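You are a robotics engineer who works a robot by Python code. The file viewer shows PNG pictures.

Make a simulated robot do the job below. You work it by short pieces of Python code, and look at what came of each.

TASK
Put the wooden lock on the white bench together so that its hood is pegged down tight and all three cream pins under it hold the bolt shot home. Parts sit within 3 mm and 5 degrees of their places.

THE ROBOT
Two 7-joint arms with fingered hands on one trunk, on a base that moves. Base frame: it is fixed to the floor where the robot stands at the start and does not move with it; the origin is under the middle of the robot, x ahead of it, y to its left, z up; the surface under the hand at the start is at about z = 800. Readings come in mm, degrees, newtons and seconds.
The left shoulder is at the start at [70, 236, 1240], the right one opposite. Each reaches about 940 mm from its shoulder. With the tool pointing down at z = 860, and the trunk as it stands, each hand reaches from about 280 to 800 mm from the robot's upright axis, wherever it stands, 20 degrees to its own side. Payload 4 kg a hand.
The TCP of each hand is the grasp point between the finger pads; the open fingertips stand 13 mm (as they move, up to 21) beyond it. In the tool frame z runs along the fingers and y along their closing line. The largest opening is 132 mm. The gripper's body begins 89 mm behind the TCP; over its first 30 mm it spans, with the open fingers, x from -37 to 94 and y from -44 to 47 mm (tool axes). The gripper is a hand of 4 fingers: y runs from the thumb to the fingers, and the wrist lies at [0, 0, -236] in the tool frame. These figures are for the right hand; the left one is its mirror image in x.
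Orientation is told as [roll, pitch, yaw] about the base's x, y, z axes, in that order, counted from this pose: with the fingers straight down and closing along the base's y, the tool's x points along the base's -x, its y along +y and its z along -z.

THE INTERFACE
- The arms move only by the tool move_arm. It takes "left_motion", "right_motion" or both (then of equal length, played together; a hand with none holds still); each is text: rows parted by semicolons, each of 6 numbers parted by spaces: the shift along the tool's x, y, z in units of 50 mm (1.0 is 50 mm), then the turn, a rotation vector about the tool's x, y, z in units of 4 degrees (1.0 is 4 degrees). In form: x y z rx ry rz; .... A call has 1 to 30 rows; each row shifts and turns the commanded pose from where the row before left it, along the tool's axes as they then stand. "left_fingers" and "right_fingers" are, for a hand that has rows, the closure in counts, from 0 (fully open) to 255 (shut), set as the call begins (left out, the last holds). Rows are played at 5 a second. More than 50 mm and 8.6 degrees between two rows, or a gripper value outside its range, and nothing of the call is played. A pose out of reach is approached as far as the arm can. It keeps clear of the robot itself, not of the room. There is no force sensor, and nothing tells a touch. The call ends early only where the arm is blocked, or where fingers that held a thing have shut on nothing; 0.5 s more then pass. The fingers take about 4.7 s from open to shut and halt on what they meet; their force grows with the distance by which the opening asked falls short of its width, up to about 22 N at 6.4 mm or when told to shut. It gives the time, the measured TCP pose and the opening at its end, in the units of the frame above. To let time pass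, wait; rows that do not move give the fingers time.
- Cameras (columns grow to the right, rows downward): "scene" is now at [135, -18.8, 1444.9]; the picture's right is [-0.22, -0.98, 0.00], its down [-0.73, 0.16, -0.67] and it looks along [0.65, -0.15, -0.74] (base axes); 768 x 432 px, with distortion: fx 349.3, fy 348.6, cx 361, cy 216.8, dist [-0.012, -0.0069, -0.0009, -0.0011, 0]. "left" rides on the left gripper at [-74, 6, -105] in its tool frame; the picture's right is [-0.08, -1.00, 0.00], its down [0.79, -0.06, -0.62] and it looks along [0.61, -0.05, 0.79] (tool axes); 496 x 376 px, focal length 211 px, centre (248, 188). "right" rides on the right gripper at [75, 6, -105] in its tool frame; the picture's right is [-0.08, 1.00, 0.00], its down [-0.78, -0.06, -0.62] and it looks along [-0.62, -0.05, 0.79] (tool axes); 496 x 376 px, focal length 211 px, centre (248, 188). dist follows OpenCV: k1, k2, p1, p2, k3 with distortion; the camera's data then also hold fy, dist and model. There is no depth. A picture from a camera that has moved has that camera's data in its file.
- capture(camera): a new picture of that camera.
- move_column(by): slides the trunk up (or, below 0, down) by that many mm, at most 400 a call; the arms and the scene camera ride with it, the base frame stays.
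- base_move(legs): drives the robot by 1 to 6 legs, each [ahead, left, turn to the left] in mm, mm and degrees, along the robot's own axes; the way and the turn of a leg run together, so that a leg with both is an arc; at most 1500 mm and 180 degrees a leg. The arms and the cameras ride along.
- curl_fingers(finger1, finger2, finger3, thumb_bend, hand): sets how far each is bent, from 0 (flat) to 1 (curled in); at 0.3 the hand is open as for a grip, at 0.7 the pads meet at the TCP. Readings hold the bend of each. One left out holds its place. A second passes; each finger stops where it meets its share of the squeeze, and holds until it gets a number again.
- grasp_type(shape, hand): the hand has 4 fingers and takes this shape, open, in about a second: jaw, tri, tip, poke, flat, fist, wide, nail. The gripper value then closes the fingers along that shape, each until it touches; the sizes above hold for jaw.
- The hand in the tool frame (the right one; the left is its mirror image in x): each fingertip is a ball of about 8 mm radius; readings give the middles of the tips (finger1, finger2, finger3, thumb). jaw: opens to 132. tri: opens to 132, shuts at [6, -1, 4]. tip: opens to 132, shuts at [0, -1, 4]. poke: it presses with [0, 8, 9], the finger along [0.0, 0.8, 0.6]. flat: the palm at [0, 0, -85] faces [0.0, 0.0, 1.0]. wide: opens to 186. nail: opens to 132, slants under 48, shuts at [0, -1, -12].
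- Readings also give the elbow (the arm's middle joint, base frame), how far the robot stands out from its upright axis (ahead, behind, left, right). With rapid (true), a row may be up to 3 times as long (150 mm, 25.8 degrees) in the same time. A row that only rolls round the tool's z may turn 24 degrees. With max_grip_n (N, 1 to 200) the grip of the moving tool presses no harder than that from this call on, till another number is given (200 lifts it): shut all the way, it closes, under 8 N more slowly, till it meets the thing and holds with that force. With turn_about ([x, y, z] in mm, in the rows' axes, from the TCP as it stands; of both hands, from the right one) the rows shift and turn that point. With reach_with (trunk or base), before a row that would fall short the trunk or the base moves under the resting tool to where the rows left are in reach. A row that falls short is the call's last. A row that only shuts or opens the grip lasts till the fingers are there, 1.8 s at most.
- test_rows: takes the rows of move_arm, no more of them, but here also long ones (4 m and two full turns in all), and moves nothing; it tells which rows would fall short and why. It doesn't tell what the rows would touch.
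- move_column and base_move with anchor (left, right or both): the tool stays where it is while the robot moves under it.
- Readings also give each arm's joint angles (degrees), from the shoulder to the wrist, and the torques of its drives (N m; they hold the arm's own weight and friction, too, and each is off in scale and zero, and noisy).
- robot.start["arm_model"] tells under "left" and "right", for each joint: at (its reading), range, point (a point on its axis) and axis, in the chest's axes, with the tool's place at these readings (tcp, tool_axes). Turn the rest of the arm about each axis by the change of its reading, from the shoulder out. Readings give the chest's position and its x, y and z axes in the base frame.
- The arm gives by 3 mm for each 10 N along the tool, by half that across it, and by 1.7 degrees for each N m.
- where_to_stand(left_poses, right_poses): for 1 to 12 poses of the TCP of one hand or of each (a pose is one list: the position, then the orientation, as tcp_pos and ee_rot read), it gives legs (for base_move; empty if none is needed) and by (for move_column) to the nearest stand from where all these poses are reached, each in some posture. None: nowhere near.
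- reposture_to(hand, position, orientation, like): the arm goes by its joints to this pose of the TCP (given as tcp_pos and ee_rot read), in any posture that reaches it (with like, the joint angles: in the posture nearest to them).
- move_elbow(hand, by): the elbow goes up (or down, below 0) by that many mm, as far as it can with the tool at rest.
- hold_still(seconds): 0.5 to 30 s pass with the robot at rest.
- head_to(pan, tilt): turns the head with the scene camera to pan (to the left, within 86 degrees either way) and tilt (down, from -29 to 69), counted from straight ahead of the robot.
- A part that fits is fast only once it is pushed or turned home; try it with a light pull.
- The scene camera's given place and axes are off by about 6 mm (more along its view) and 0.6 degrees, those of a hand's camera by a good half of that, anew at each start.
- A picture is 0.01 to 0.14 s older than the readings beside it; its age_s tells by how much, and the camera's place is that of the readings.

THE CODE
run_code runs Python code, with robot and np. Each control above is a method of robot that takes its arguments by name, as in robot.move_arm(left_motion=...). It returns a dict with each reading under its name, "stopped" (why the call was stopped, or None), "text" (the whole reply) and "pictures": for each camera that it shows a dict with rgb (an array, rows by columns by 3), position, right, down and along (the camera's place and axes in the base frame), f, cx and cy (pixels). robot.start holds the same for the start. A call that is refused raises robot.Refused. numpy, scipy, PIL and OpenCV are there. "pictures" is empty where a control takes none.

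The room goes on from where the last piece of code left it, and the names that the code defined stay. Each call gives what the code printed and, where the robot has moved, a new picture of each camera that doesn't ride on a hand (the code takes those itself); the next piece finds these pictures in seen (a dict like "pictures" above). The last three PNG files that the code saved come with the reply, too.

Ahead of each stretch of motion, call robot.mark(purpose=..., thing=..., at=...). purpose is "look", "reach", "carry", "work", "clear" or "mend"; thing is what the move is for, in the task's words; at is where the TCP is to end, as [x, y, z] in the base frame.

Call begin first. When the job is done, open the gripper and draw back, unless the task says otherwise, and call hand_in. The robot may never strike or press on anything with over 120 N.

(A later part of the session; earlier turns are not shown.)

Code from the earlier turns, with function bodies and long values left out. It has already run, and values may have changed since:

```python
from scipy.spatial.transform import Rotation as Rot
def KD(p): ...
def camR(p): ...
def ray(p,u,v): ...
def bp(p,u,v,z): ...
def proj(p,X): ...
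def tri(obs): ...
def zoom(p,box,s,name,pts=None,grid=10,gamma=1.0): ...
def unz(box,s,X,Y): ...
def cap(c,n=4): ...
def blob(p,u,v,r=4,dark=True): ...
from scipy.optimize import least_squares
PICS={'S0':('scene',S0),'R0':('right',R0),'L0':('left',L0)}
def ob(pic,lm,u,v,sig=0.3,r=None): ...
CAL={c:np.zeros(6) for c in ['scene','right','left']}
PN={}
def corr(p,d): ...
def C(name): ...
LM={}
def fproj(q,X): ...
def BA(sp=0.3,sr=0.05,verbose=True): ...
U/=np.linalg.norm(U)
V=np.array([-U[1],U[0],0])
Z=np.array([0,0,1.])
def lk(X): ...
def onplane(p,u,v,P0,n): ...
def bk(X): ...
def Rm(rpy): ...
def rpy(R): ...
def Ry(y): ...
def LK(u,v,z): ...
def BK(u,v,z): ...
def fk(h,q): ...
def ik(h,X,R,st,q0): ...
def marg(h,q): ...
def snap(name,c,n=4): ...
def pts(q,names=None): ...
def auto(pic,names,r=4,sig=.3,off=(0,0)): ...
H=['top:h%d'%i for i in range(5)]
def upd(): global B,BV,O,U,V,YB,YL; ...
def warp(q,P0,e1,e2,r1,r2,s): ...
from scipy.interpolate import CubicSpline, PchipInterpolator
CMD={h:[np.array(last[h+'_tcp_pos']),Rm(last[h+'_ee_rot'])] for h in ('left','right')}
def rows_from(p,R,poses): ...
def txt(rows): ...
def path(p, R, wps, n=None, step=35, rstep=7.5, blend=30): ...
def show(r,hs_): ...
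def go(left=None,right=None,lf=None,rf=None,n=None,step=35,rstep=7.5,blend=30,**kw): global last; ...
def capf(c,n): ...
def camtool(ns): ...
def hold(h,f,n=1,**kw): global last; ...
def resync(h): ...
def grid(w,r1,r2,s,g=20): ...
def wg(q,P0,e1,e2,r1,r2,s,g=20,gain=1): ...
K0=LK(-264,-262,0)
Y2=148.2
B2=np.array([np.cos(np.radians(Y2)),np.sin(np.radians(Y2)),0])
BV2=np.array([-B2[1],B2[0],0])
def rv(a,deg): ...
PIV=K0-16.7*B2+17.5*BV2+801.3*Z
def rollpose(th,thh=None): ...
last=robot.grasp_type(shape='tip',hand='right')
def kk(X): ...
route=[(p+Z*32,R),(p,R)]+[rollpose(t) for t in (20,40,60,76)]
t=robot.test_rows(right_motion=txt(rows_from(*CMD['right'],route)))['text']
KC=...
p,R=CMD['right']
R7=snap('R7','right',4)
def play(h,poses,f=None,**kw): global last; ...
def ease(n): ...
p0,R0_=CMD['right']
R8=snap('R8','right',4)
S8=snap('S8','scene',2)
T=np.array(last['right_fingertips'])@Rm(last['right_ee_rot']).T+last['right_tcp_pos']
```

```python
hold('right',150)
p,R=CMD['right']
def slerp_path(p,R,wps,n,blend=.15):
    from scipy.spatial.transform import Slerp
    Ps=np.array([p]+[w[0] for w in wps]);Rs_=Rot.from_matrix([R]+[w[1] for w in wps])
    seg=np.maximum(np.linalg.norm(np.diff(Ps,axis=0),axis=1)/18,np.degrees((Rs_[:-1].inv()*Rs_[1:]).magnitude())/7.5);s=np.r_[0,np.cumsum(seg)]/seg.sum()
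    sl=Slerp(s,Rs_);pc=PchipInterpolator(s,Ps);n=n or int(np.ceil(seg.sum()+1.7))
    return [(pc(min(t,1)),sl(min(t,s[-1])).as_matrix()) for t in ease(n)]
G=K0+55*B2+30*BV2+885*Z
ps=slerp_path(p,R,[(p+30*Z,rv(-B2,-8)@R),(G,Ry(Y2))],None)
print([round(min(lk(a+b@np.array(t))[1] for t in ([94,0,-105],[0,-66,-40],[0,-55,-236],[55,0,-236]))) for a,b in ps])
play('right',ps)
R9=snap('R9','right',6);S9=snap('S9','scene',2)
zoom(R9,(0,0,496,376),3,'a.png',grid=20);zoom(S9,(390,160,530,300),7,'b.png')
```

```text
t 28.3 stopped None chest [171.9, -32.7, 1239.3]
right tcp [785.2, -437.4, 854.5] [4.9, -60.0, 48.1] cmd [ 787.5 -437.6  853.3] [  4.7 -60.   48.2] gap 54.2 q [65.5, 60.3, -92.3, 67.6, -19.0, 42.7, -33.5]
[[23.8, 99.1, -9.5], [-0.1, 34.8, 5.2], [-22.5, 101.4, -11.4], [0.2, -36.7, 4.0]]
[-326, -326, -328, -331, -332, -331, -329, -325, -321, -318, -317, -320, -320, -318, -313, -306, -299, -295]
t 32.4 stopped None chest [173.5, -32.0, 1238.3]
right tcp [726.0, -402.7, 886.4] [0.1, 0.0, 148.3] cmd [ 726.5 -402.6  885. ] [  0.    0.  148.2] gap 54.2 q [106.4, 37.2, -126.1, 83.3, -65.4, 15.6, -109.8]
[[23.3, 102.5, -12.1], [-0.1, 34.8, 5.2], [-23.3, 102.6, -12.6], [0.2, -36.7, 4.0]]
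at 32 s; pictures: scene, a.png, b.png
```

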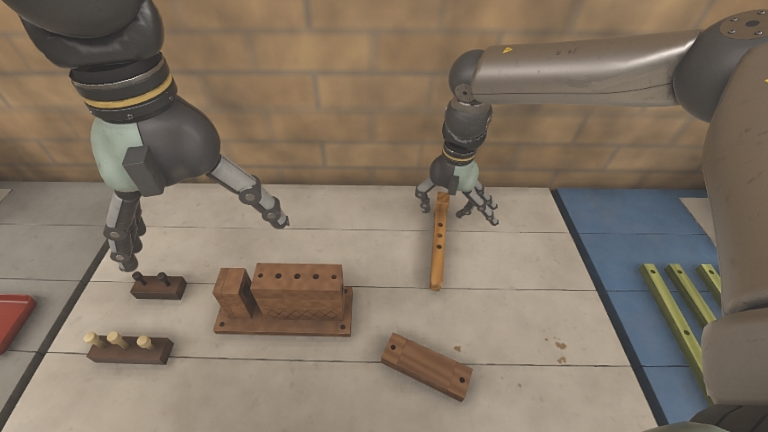

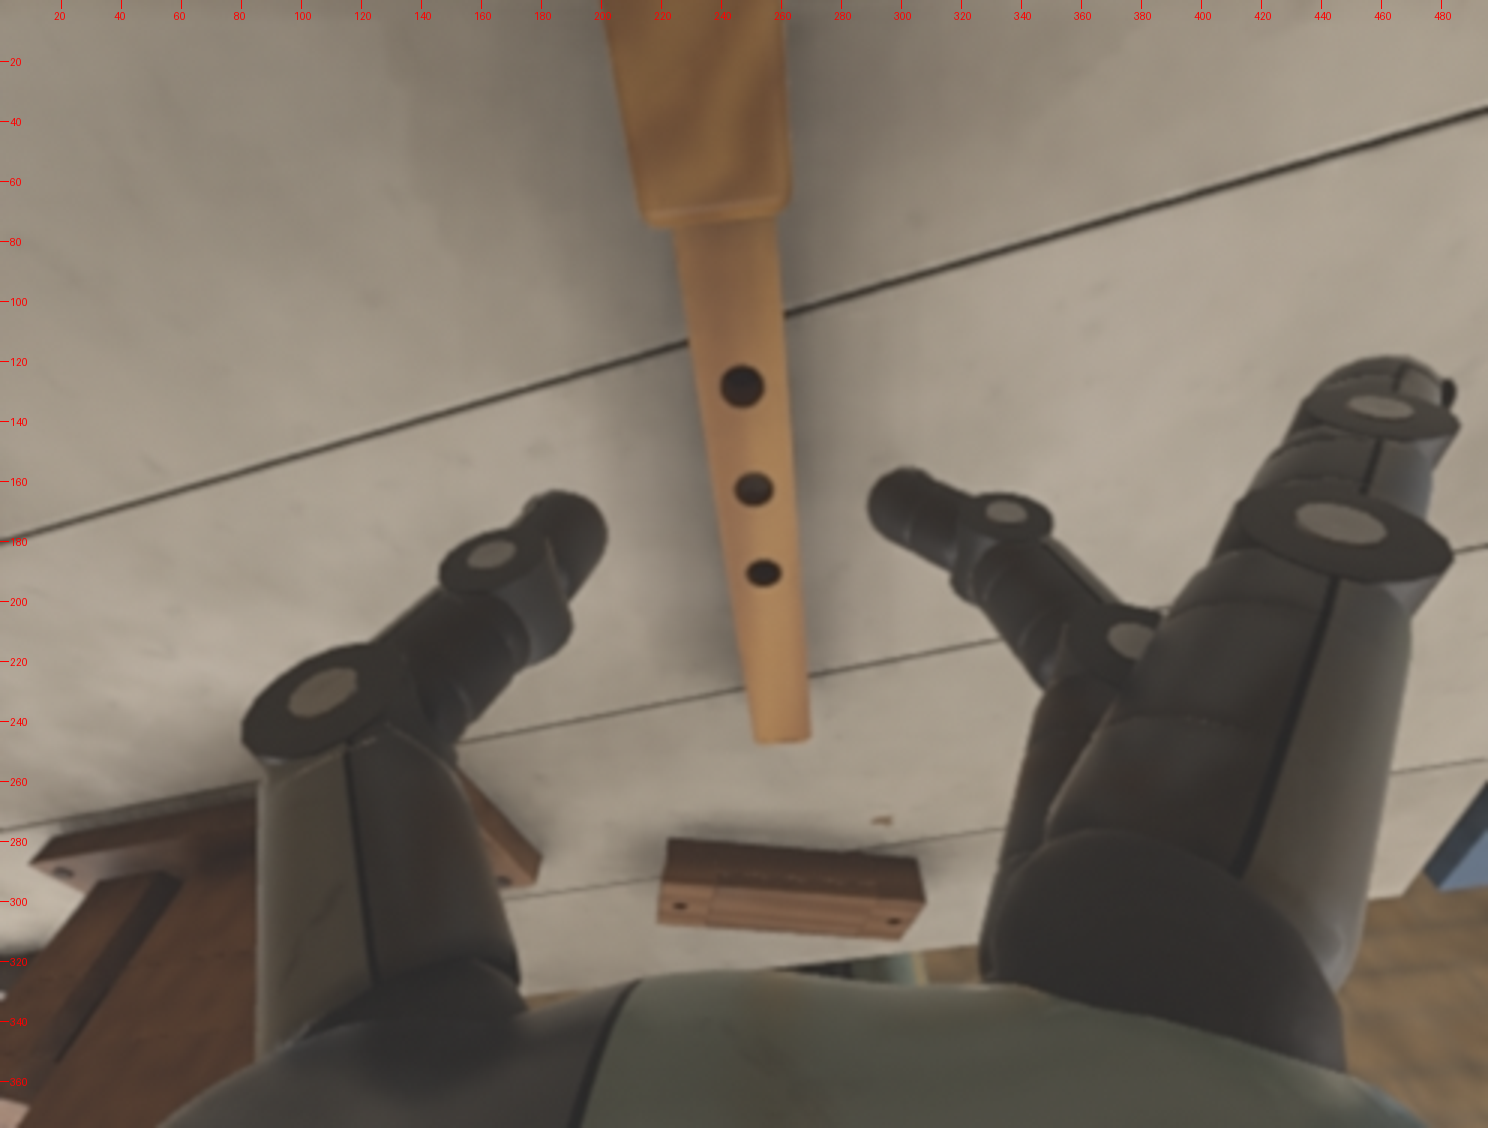

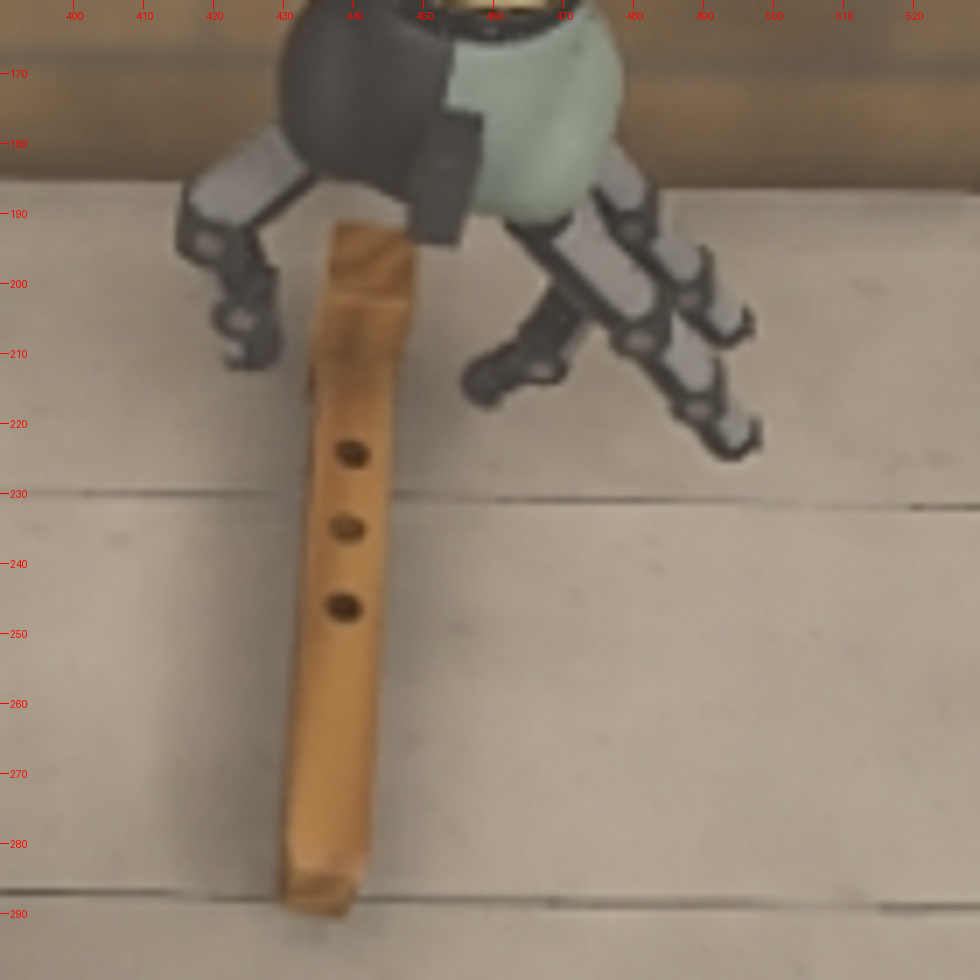

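```python
for i,(a,b) in enumerate([((438.5,246.3),(254,190.3)),((439,235),(250.7,162.5)),((439.8,224.3),(247,128))]):
    ob('S9','bolt:b%d'%i,*a,r=3);ob('R9','bolt:b%d'%i,*b,r=11)
auto('R9',['hood:1','hood:2'],4,.4);auto('R9',['tab:s1'],5,.6);auto('S9',H+['scr:FR','scr:FL','hood:1','hood:2'],5)
BA(.8,.12,False);upd()
BO=LM['bolt:b1'].copy();B=LM['bolt:b0']-LM['bolt:b2'];B/=np.linalg.norm(B);BV=np.array([-B[1],B[0],0]);YB=np.degrees(np.arctan2(B[1],B[0]))
def BK(u,v,z): X=BO+u*B+v*BV; X[2]=z; return X
def bk(X): d=np.array(X)-BO; return np.array([d@B,d@BV,X[2]])
R9=C('R9');print(BO,YB,'cmd',bk(CMD['right'][0]),'read',bk(last['right_tcp_pos']),'cam',bk(R9['position']))
print([bk(bp(R9,*uv,881.5)) for uv in [(187,178),(301.5,168)]])
last=robot.grasp_type(shape='jaw',hand='right')
go(right=[(BK(-26,1,823),Ry(YB))],rf=175,n=12)
```

```text
scene [-1.28 -3.6  -1.86 -0.55 -0.23  0.23] +- [1.73 1.93 2.03 0.15 0.14 0.15]
right [ 1.79  0.74  0.47  0.24 -0.21  0.54] +- [0.75 1.23 1.49 0.12 0.12 0.15]
left [-1.91  0.39  4.68 -0.18  0.29 -0.12] +- [1.27 1.42 1.9  0.15 0.15 0.14]
O [638.7 -65.2 935.1] YL 69.05 YB 161.65 [array([-62.9,  -0. ]), array([-32. ,   0.1]), array([-0.1, -0.1]), array([32.1,  0. ]), array([63.,  0.])]
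[ 704.2 -390.5  830.1] 149.59515200868879 cmd [-25.4  -0.9 885. ] read [-24.9  -0.6 886.4] cam [-97.2   7.6 991.7]
[array([-24.2, -39.2, 881.5]), array([-23.8,  33.2, 881.5])]
t 36.1 stopped None chest [173.6, -32.0, 1238.4]
right tcp [724.0, -406.7, 824.2] [0.1, -0.1, 149.7] cmd [ 726.1 -404.6  823. ] [  0.    0.  149.6] gap 42.5 q [97.7, 36.7, -123.9, 79.1, -62.0, 11.2, -113.2]
at 36 s; pictures: scene
```

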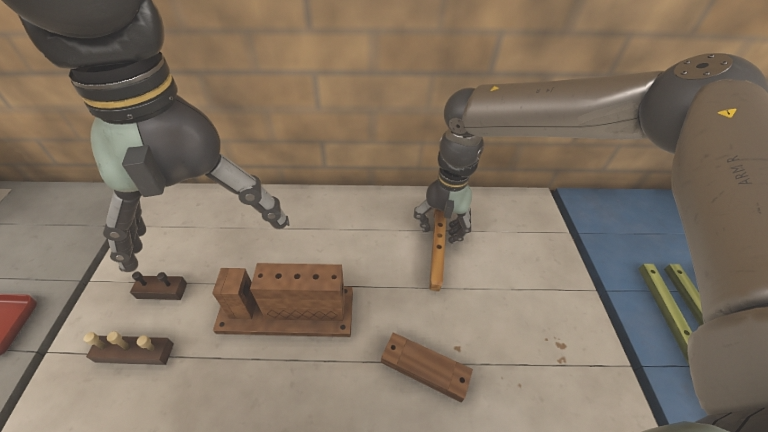

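```python
def refit(name,obs,sp=1.5,sr=.12):
    # pose of one picture from known points: obs=[(X,u,v)]
    c,p=PICS[name];X=np.array([o[0] for o in obs]);uv=np.array([o[1:3] for o in obs])
    f=lambda d:np.r_[((fproj(corr(p,CAL[c]+d),X)-uv)/.3).ravel(),d/([sp]*3+[sr]*3)]
    s=least_squares(f,np.zeros(6));PN[name]=s.x
    print(name,'refit',np.round(s.x,2).tolist(),'rms %.2f'%(.3*np.sqrt(np.mean(s.fun[:-6]**2))));return C(name)
BB=['bolt:b%d'%i for i in range(3)]
R10=snap('R10','right',6);h10=[blob(R10,*proj(R10,LM[n])[0],15) for n in BB]
R10=refit('R10',[(LM[n],*uv) for n,uv in zip(BB,h10)]);print(bk(R10['position']),last['right_fingertips']);camtool(['R6','R7','R8','R9','R10'])
zoom(R10,(100,100,400,330),5,'a.png',pts(R10,BB),gamma=.7)
```

```text
R10 refit [-1.81, -0.21, 0.82, 0.02, -0.01, -0.02] rms 0.08
[-97.6   7.8 928.4] [[22.7, 28.2, 4.7], [-0.8, 28.0, 5.4], [-23.3, 29.3, 4.9], [0.3, -30.3, 3.1]]
R6 [  74.64    6.16 -106.2 ] [ 95.65 -37.9    3.44] None
R7 [  72.69    4.77 -106.57] [ 95.65 -37.96   3.49] None
R8 [  74.29    5.34 -105.86] [ 95.7  -37.97   3.48] None
R9 [  73.88    4.86 -104.99] [ 95.53 -37.87   3.62] [ 0.16  0.44  0.11 -0.02 -0.04  0.07]
R10 [  73.36    4.35 -105.02] [ 95.63 -37.86   3.56] [-1.81 -0.21  0.82  0.02 -0.01 -0.02]
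at 36 s; pictures: a.png
```

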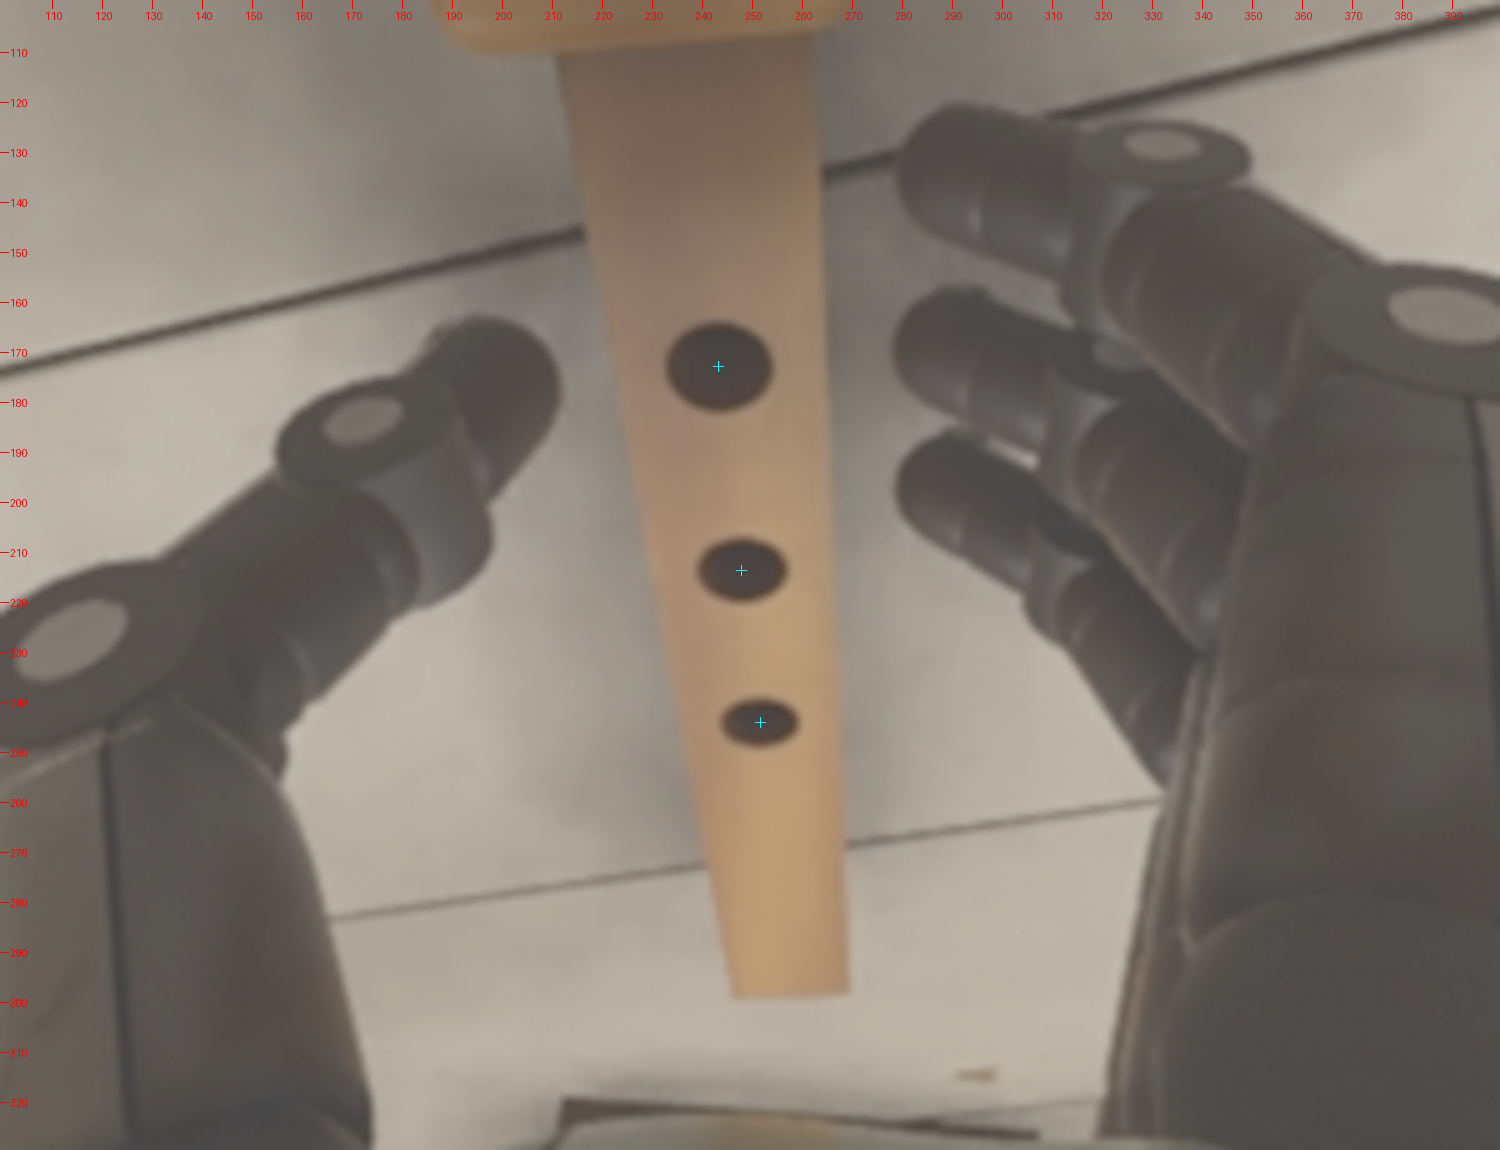

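```python
hold('right',255,max_grip_n=8)
R11=snap('R11','right',6);h11=[blob(R11,*uv,15) for uv in h10]
robot.mark(purpose='carry',thing='bolt',at=[float(v) for v in LK(-112,1,894)])
p,R=CMD['right'];go(right=[(p+12*Z,R)],n=3);print(last['right_fingertips'])
R12=snap('R12','right',6);h12=[blob(R12,*uv,15) for uv in h11];S12=snap('S12','scene',2)
print(np.array(h10).ravel(),np.array(h11).ravel(),np.array(h12).ravel())
zoom(R11,(100,60,400,330),3,'a.png',h10,gamma=.7);zoom(R12,(100,60,400,330),3,'b.png',h10,gamma=.7);zoom(S12,(390,160,530,300),6,'c.png')
```

```text
t 38.1 stopped None chest [173.6, -32.0, 1238.4]
right tcp [724.1, -406.7, 824.2] [0.1, -0.1, 149.7] cmd [ 726.1 -404.6  823. ] [  0.    0.  149.6] gap 21.0 q [97.6, 36.7, -123.9, 79.1, -62.0, 11.2, -113.2]
[[22.8, 18.9, 5.1], [0.0, 18.9, 4.6], [-23.5, 18.1, 5.3], [-0.4, -19.4, 3.0]]
t 39.1 stopped None chest [173.7, -32.0, 1238.4]
right tcp [724.5, -404.0, 834.7] [0.1, -0.1, 149.7] cmd [ 726.1 -404.6  835. ] [  0.    0.  149.6] gap 21.0 q [99.0, 37.2, -123.5, 80.3, -63.2, 11.4, -112.9]
[[22.8, 18.9, 5.1], [0.0, 18.9, 4.6], [-23.5, 18.1, 5.3], [-0.4, -19.4, 3.0]]
[251.5 244.  247.9 213.5 243.3 172.8] [252.  243.9 248.9 213.3 244.7 172.6] [251.8 243.4 248.9 213.  244.8 172.6]
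at 39 s; pictures: scene, a.png, b.png, c.png
```

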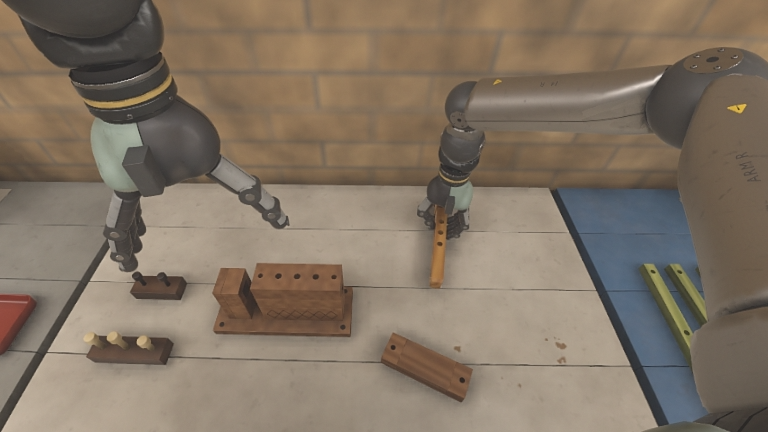

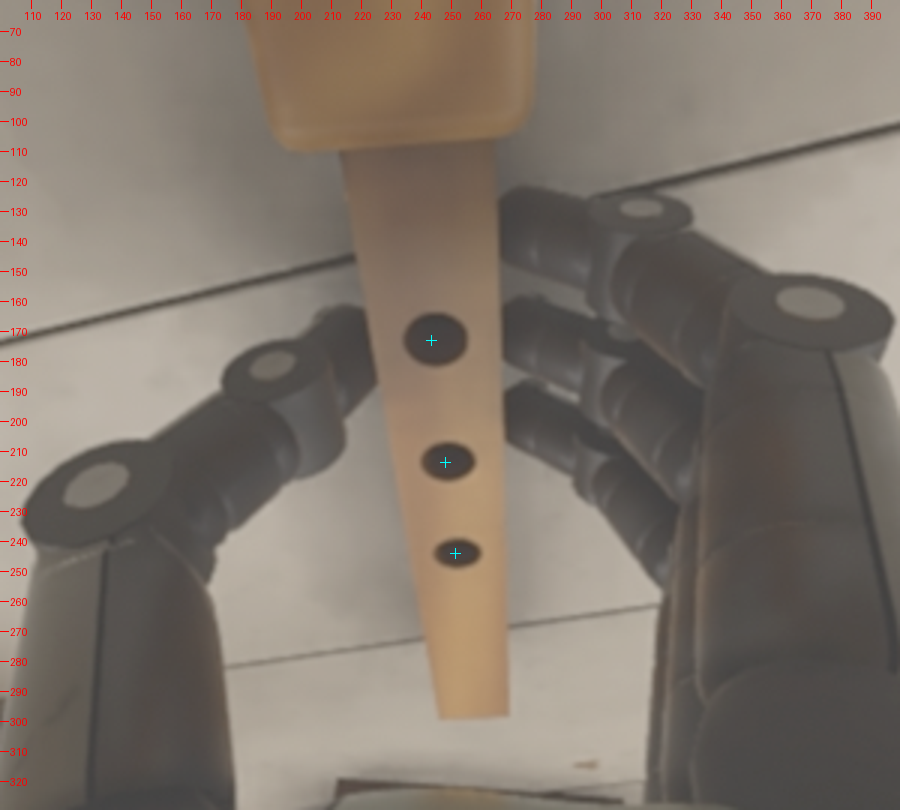

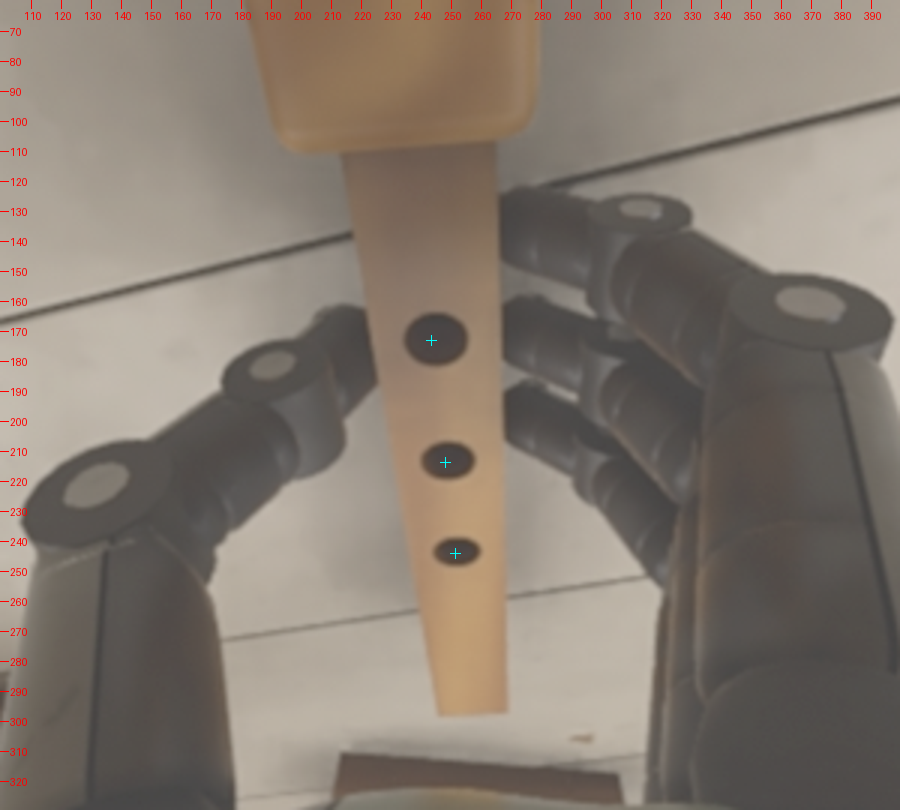

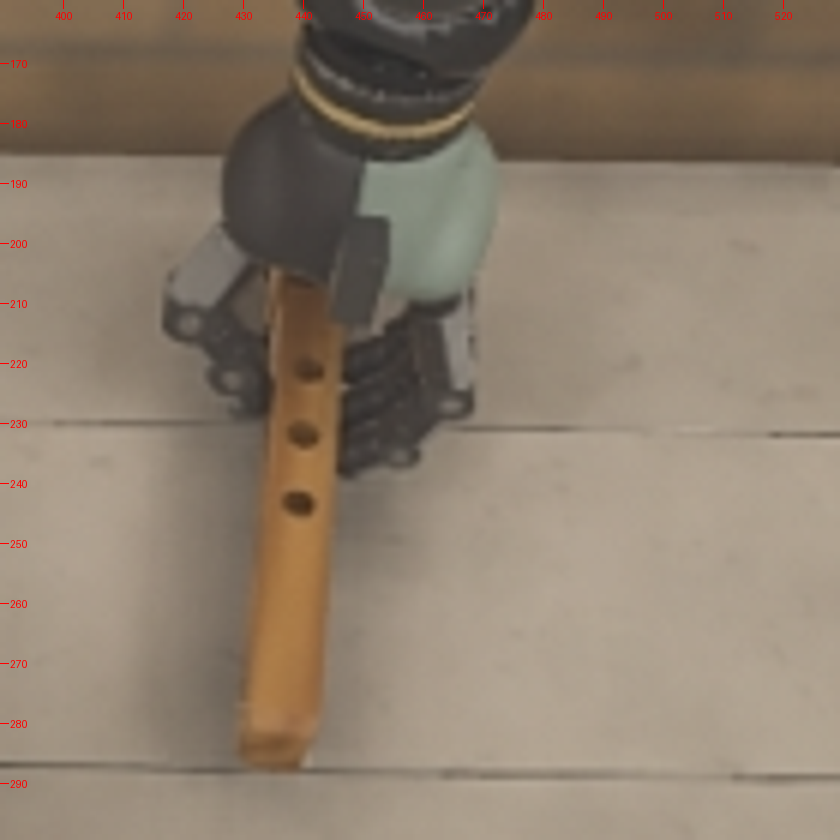

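```python
go(right=[(BK(-10,1,862),Ry(YB-6)),(LK(-262,-15,893),Ry(YL+7)),(LK(-242,1,895),Ry(YL+.4))],step=15,rstep=4.6,blend=25)
R13=snap('R13','right',8);S13=snap('S13','scene',2);L13=snap('L13','left',4)
h13=[blob(R13,*uv,15) for uv in h12];print(np.array(h12).ravel(),np.array(h13).ravel())
zoom(R13,(150,180,370,340),7,'a.png',pts(R13,H+['scr:FR','scr:BR']));zoom(S13,(300,250,490,350),8,'b.png',pts(S13,H));zoom(L13,(300,0,496,150),7,'c.png',pts(L13,H))
```

```text
t 43.8 stopped None chest [171.8, -31.5, 1237.4]
right tcp [548.1, -292.8, 894.1] [-0.3, 0.0, 69.6] cmd [ 551.3 -290.8  895. ] [ 0.   0.  69.4] gap 20.8 q [105.9, 46.7, -115.5, 128.3, -72.6, -0.4, 2.7]
[251.8 243.4 248.9 213.  244.8 172.6] [245.1 246.  249.1 212.9 245.2 172.1]
at 44 s; pictures: scene, a.png, b.png, c.png
```

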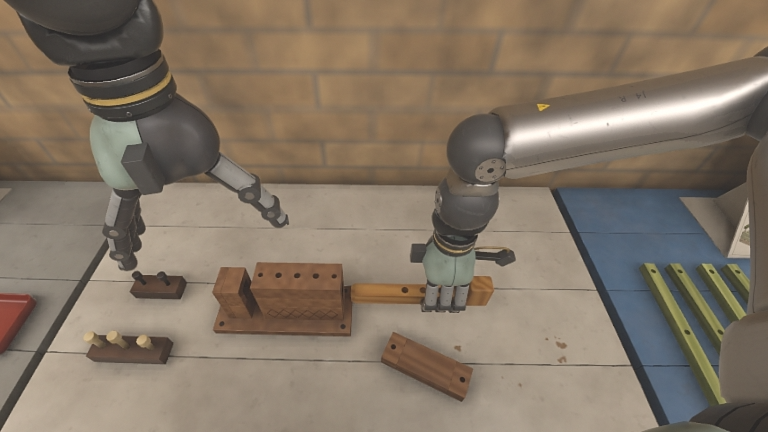

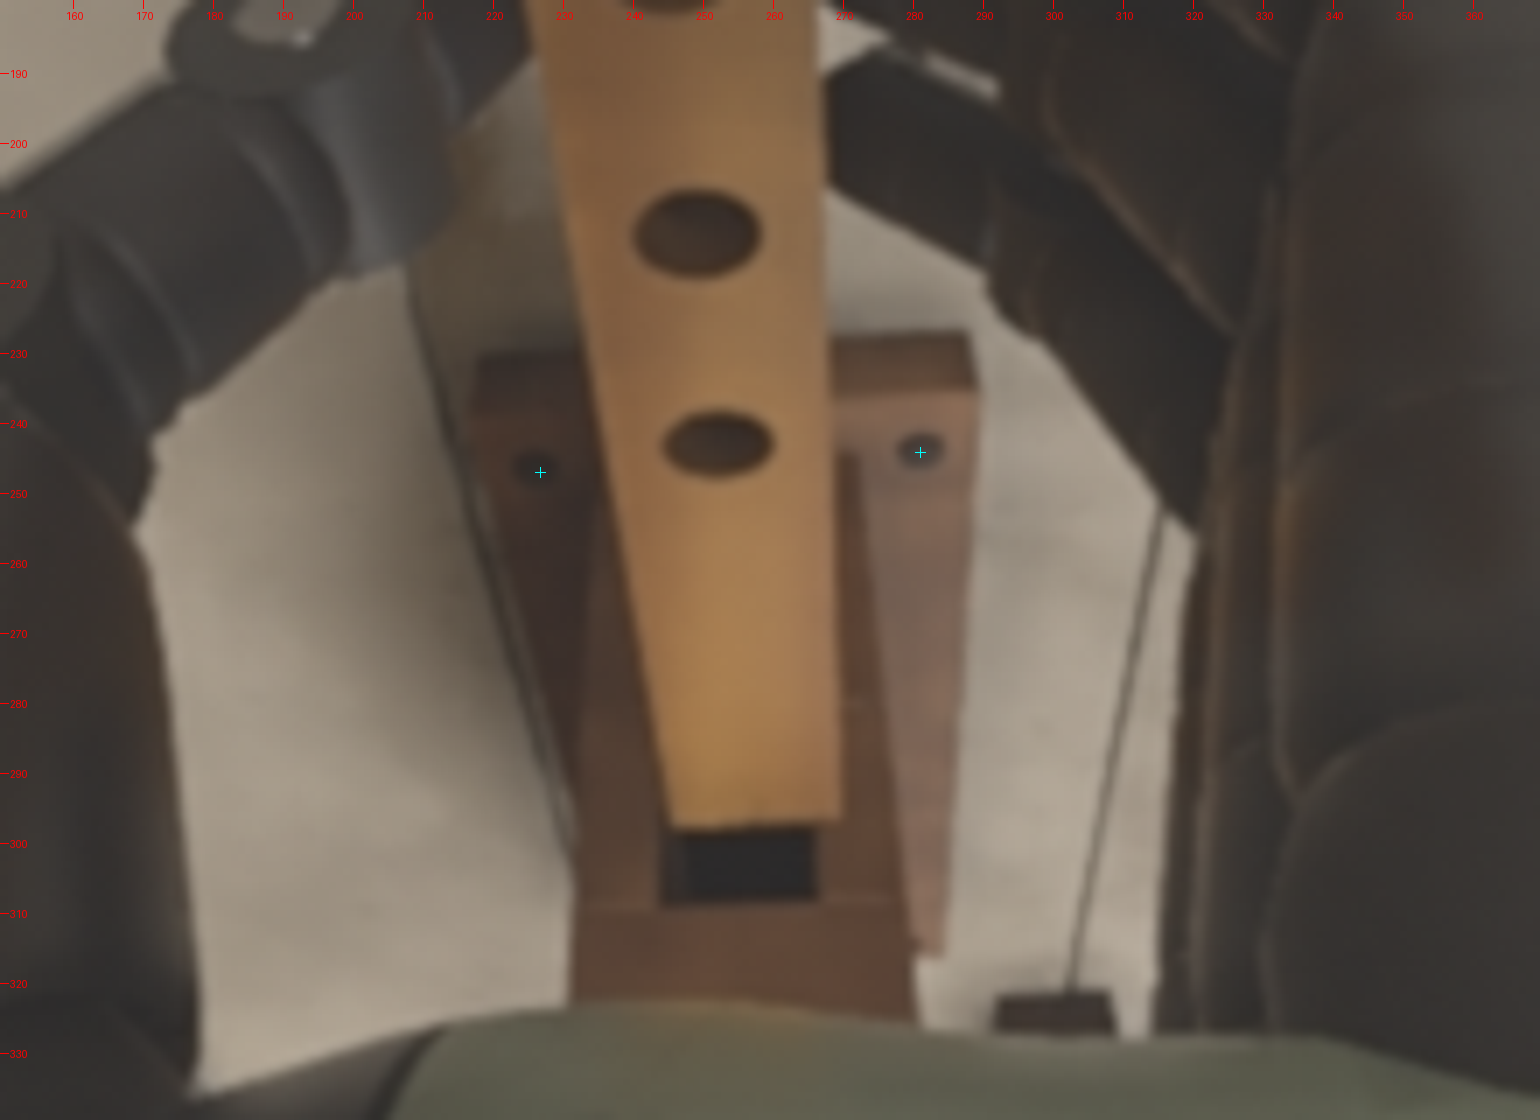

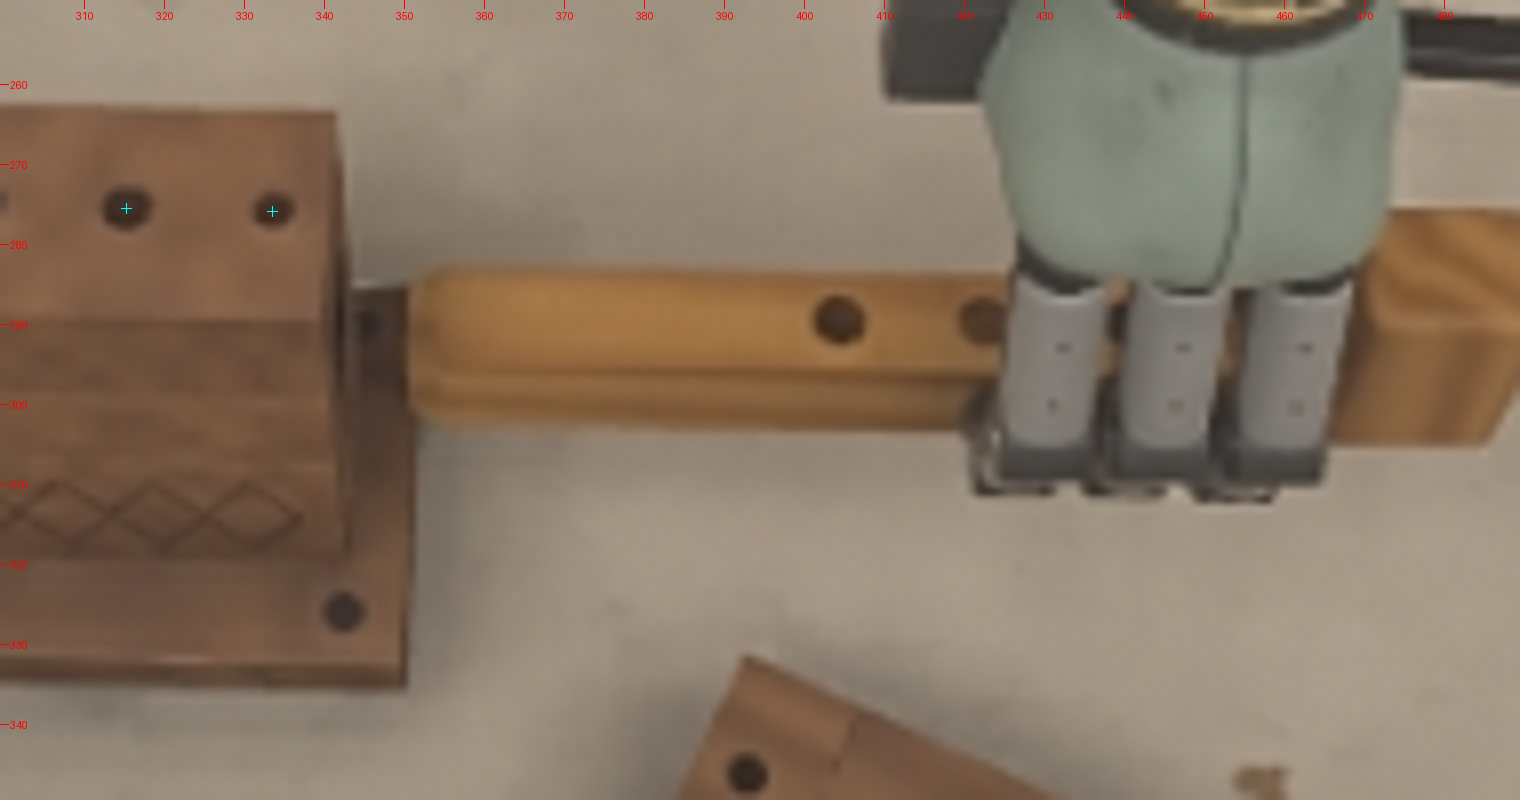

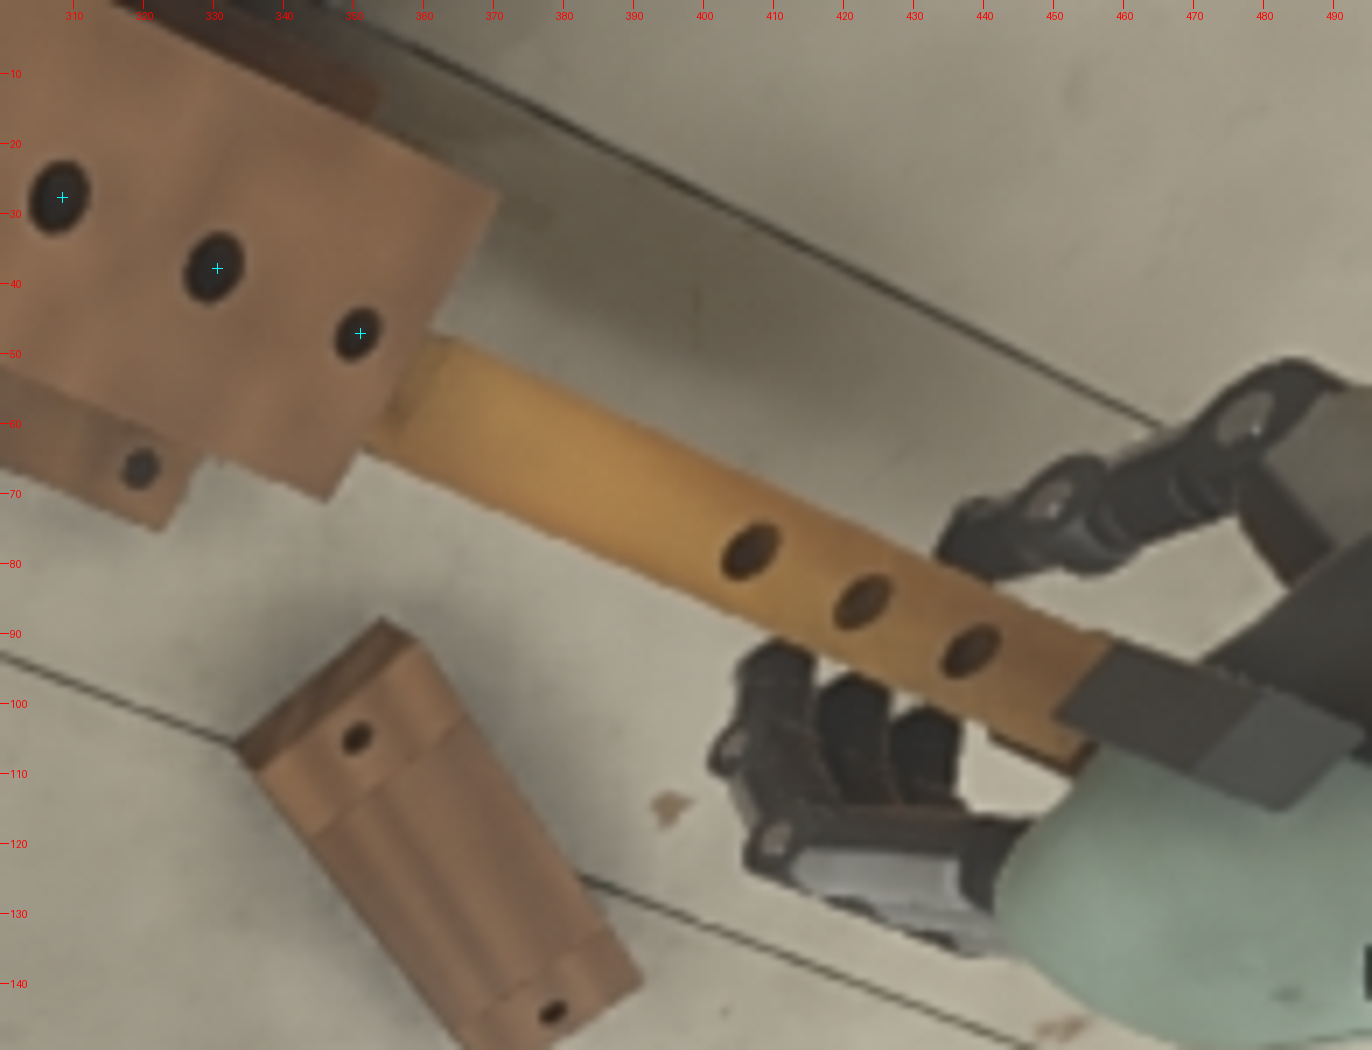

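```python
def autofit(name,lms,r=5,extra=[]):
    q=C(name);return refit(name,[(LM[n],*blob(q,*proj(q,LM[n])[0],r)) for n in lms]+extra)
S13=autofit('S13',H+['scr:FR','scr:FL','hood:1','hood:2'])
L13=autofit('L13',H[:4],7,[(LM[n],*blob(L13,*proj(L13,LM[n])[0],4)) for n in ['scr:FR','scr:FL','hood:1','hood:2']])
R13=refit('R13',[(LM['scr:FR'],281,243.8),(LM['scr:BR'],226,246.5)])
h13[0]=blob(R13,252,243,10)
l13=[blob(L13,u,v,6) for u,v in [(406.7,78.3),(422.7,85.5),(438,92.5)]]
print(lk(tri([(R13,*h13[0]),(L13,*l13[0]),(S13,*blob(S13,404.4,289.5,4))])[0]))
for a,b in zip(h13,l13): X,e=tri([(R13,*a),(L13,*b)]);print(lk(X),e)
for uv in [(243.8,309.2),(266.2,308.3)]: print('chan top',lk(onplane(R13,*uv,LK(-75,0,900),U)))
for uv in [(231,310),(279.5,308)]: print('side',lk(onplane(R13,*uv,LK(-75,0,900),U)))
for uv in [(245,297.8),(269.7,296.7)]: print('tip top',lk(onplane(R13,*uv,LK(-98,0,900),U)))
print(lk(bp(S13,350.5,290,890)),lk(bp(S13,354.5,282.6,900)),lk(bp(S13,354.5,295.6,900)))
print(lk(tri([(R13,245,297.8),(S13,354.5,282.6),(L13,364.5,47.5)])[0]),lk(tri([(R13,269.7,296.7),(S13,354.5,295.6),(L13,355,65.5)])[0]))
```

```text
S13 refit [-0.16, 0.09, -0.15, -0.0, -0.0, 0.01] rms 0.08
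L13 refit [0.45, -0.08, 0.21, 0.0, 0.03, 0.0] rms 0.07
R13 refit [0.44, 0.71, 0.95, -0.02, 0.01, -0.03] rms 0.20
[-185.6    4.3  900.8]
[-185.5    4.3  900.8] [0.2, 0.2]
[-217.5    4.3  901.4] [0.2, 0.2]
[-249.6    4.5  901.6] [0.2, 0.2]
chan top [-75.  -11.9 901.9]
chan top [-75.   12.  901.7]
side [-75.  -25.7 902.3]
side [-75.   26.1 901.8]
tip top [-98.   -8.7 900.6]
tip top [-98.   16.1 900.3]
[-90.4   1.  890. ] [-97.4  -8.4 900. ] [-98.3  17.5 900. ]
[-97.2  -8.4 900.1] [-98.1  16.3 899.8]
at 44 s; pictures: none, as the robot has not moved
```

```python
def boltmeas(k):
    global h13
    Rk=snap('R%d'%k,'right',6);Sk=snap('S%d'%k,'scene',2);Lk=snap('L%d'%k,'left',4)
    Sk=autofit('S%d'%k,H+['scr:FR','scr:FL','hood:1','hood:2'])
    Lk=autofit('L%d'%k,H[:4],7,[(LM[n],*blob(Lk,*proj(Lk,LM[n])[0],4)) for n in ['scr:FR','scr:FL','hood:2']])
    h13=[blob(Rk,*uv,r) for uv,r in zip(h13,(10,13,15))];print('in hand',np.array(h13).ravel())
    return Rk,Sk,Lk
p,R=CMD['right'];go(right=[(p-4.1*V+10*U+0.1*Z,rv(V,-.4)@R)],n=3)
R14,S14,L14=boltmeas(14)
for u in (-175.5,-207.5,-239.5):
    a=blob(L14,*proj(L14,LK(u,0,901.4))[0],6);print(lk(bp(L14,*a,901.4)))
print(lk(tri([(L14,*blob(L14,*proj(L14,LK(-175.5,0,901.4))[0],6)),(S14,*blob(S14,*proj(S14,LK(-175.5,0,901.4))[0],4))])[0]))
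zoom(R14,(215,260,300,335),12,'a.png');zoom(S14,(320,260,420,330),12,'b.png',proj(S14,[LK(-85,-12,901.5),LK(-85,12,901.5),LK(-85,12,871.7)]))
```

```text
t 44.6 stopped None chest [171.8, -31.8, 1237.6]
right tcp [557.1, -284.1, 893.7] [-0.1, -0.4, 69.5] cmd [ 558.7 -282.9  895.1] [-0.  -0.4 69.4] gap 20.8 q [105.3, 45.4, -115.0, 126.7, -72.1, 0.0, 2.6]
S14 refit [0.0, 0.16, -0.05, -0.01, 0.01, 0.03] rms 0.05
L14 refit [0.69, 0.35, -0.28, 0.0, 0.04, 0.01] rms 0.11
in hand [252.1 243.  249.1 212.9 245.2 172.2]
[-176.5    0.4  901.4]
[-208.5    0.2  901.4]
[-240.7    0.4  901.4]
[-176.4    0.4  901.5]
at 45 s; pictures: scene, a.png, b.png
```

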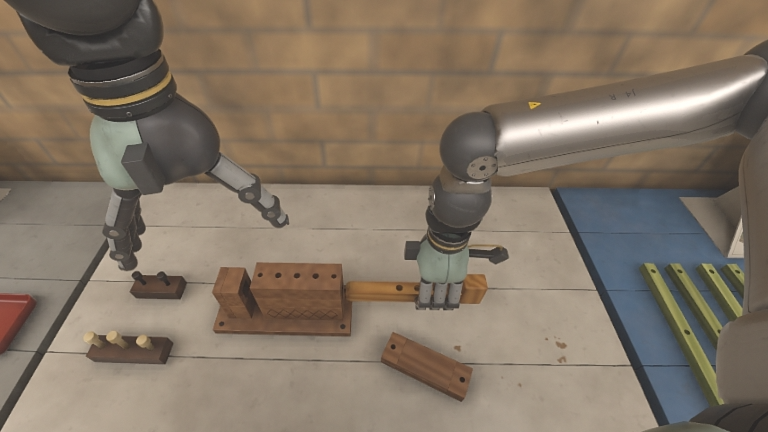

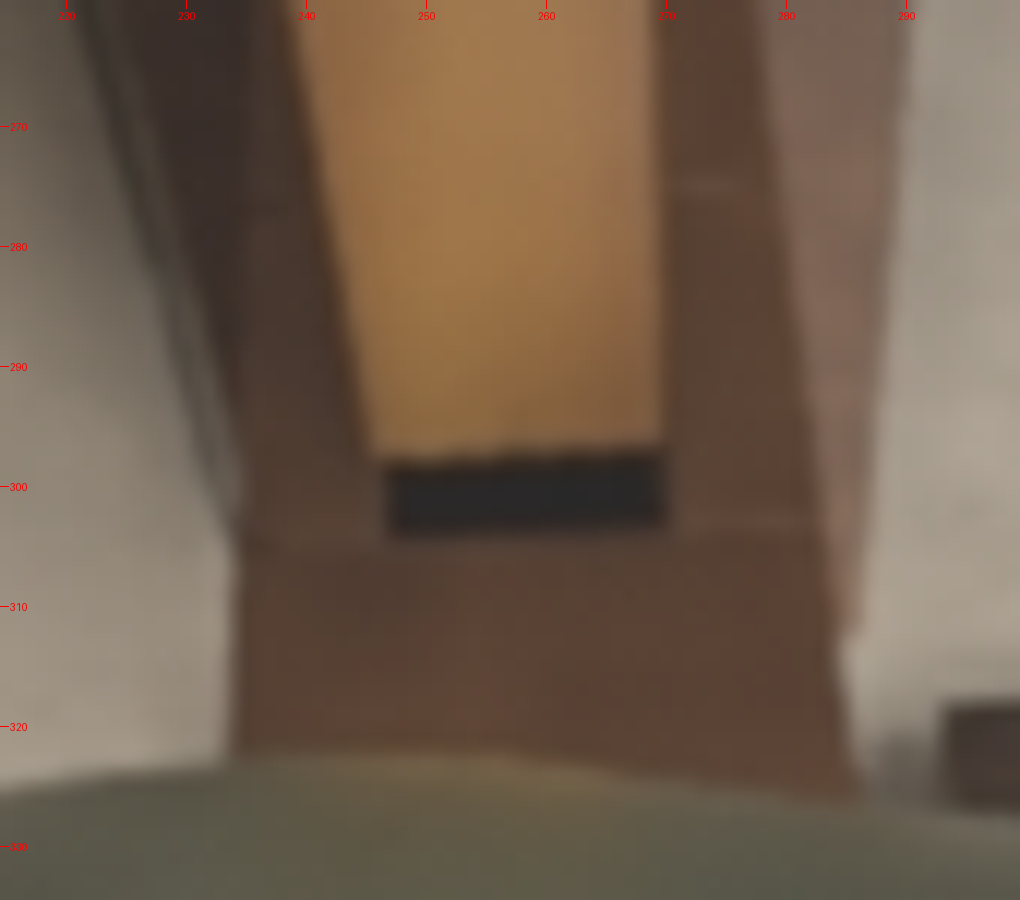

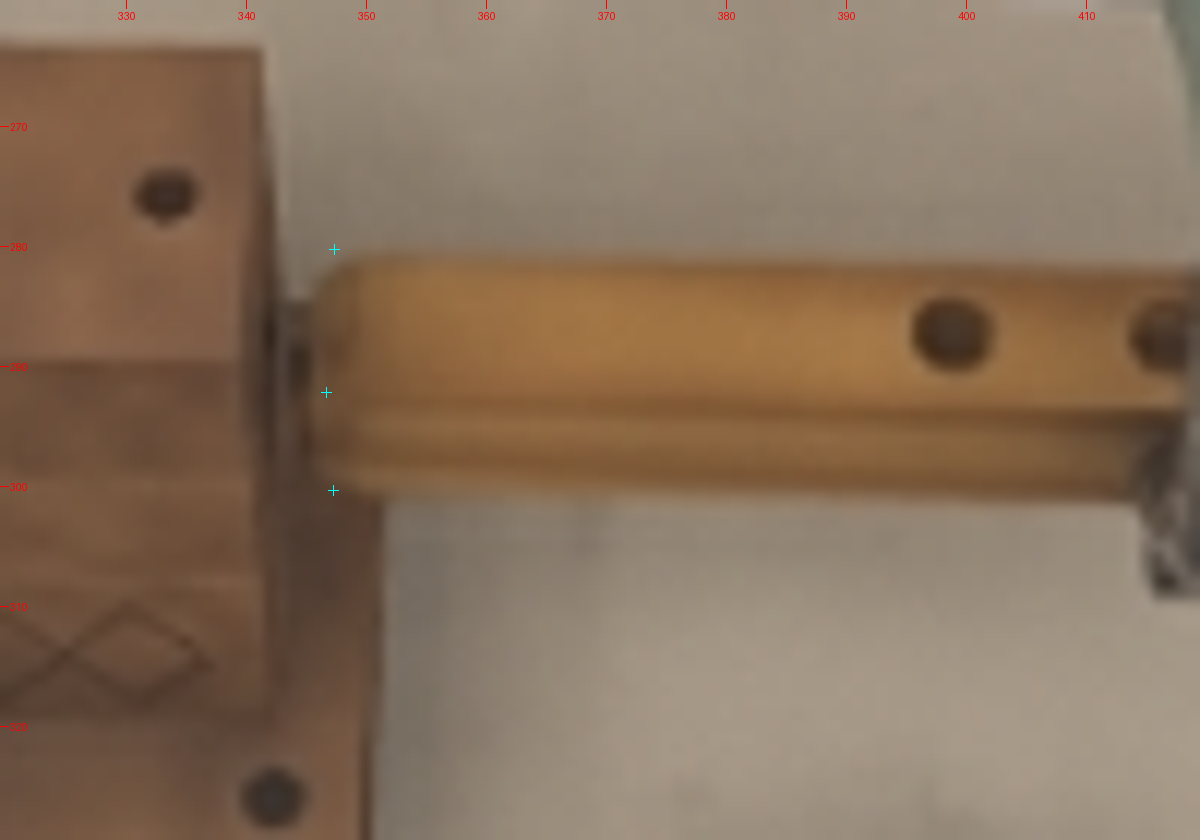

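```python
p,R=CMD['right'];go(right=[(p+35*U-.3*V,R)],n=8)
ref=np.array(h13)
R15=snap('R15','right',4);h=[blob(R15,*uv,r) for uv,r in zip(h13,(10,13,15))];print(np.array(h)-ref)
if np.abs(np.array(h)-ref).max()<1.6:
    p,R=CMD['right'];go(right=[(p+82*U+.6*V,R)],n=12)
R16=snap('R16','right',6);S16=snap('S16','scene',2);print([blob(R16,*uv,r) for uv,r in zip(h13[1:],(13,15))])
zoom(R16,(100,60,400,330),4,'a.png',ref);zoom(S16,(200,220,460,345),6,'b.png')
```

```text
t 46.5 stopped None chest [171.9, -31.5, 1237.5]
right tcp [568.6, -250.4, 895.8] [0.0, -0.4, 69.5] cmd [ 571.5 -250.3  895.1] [-0.  -0.4 69.4] gap 20.8 q [103.9, 39.1, -112.9, 124.0, -72.0, 0.8, 6.4]
[[ 0.  -0.1]
 [ 0.1 -0.1]
 [-0.1  0.1]]
t 49.9 stopped None chest [173.3, -31.7, 1238.2]
right tcp [598.4, -173.7, 894.4] [-0.1, -0.4, 69.5] cmd [ 600.2 -173.6  895.1] [-0.  -0.4 69.4] gap 20.8 q [105.0, 24.3, -114.0, 115.9, -67.8, 4.3, 13.2]
[(np.float64(248.85254876946792), np.float64(214.12007211325502)), (np.float64(245.13930704898448), np.float64(172.20617283950617))]
at 50 s; pictures: scene, a.png, b.png
```

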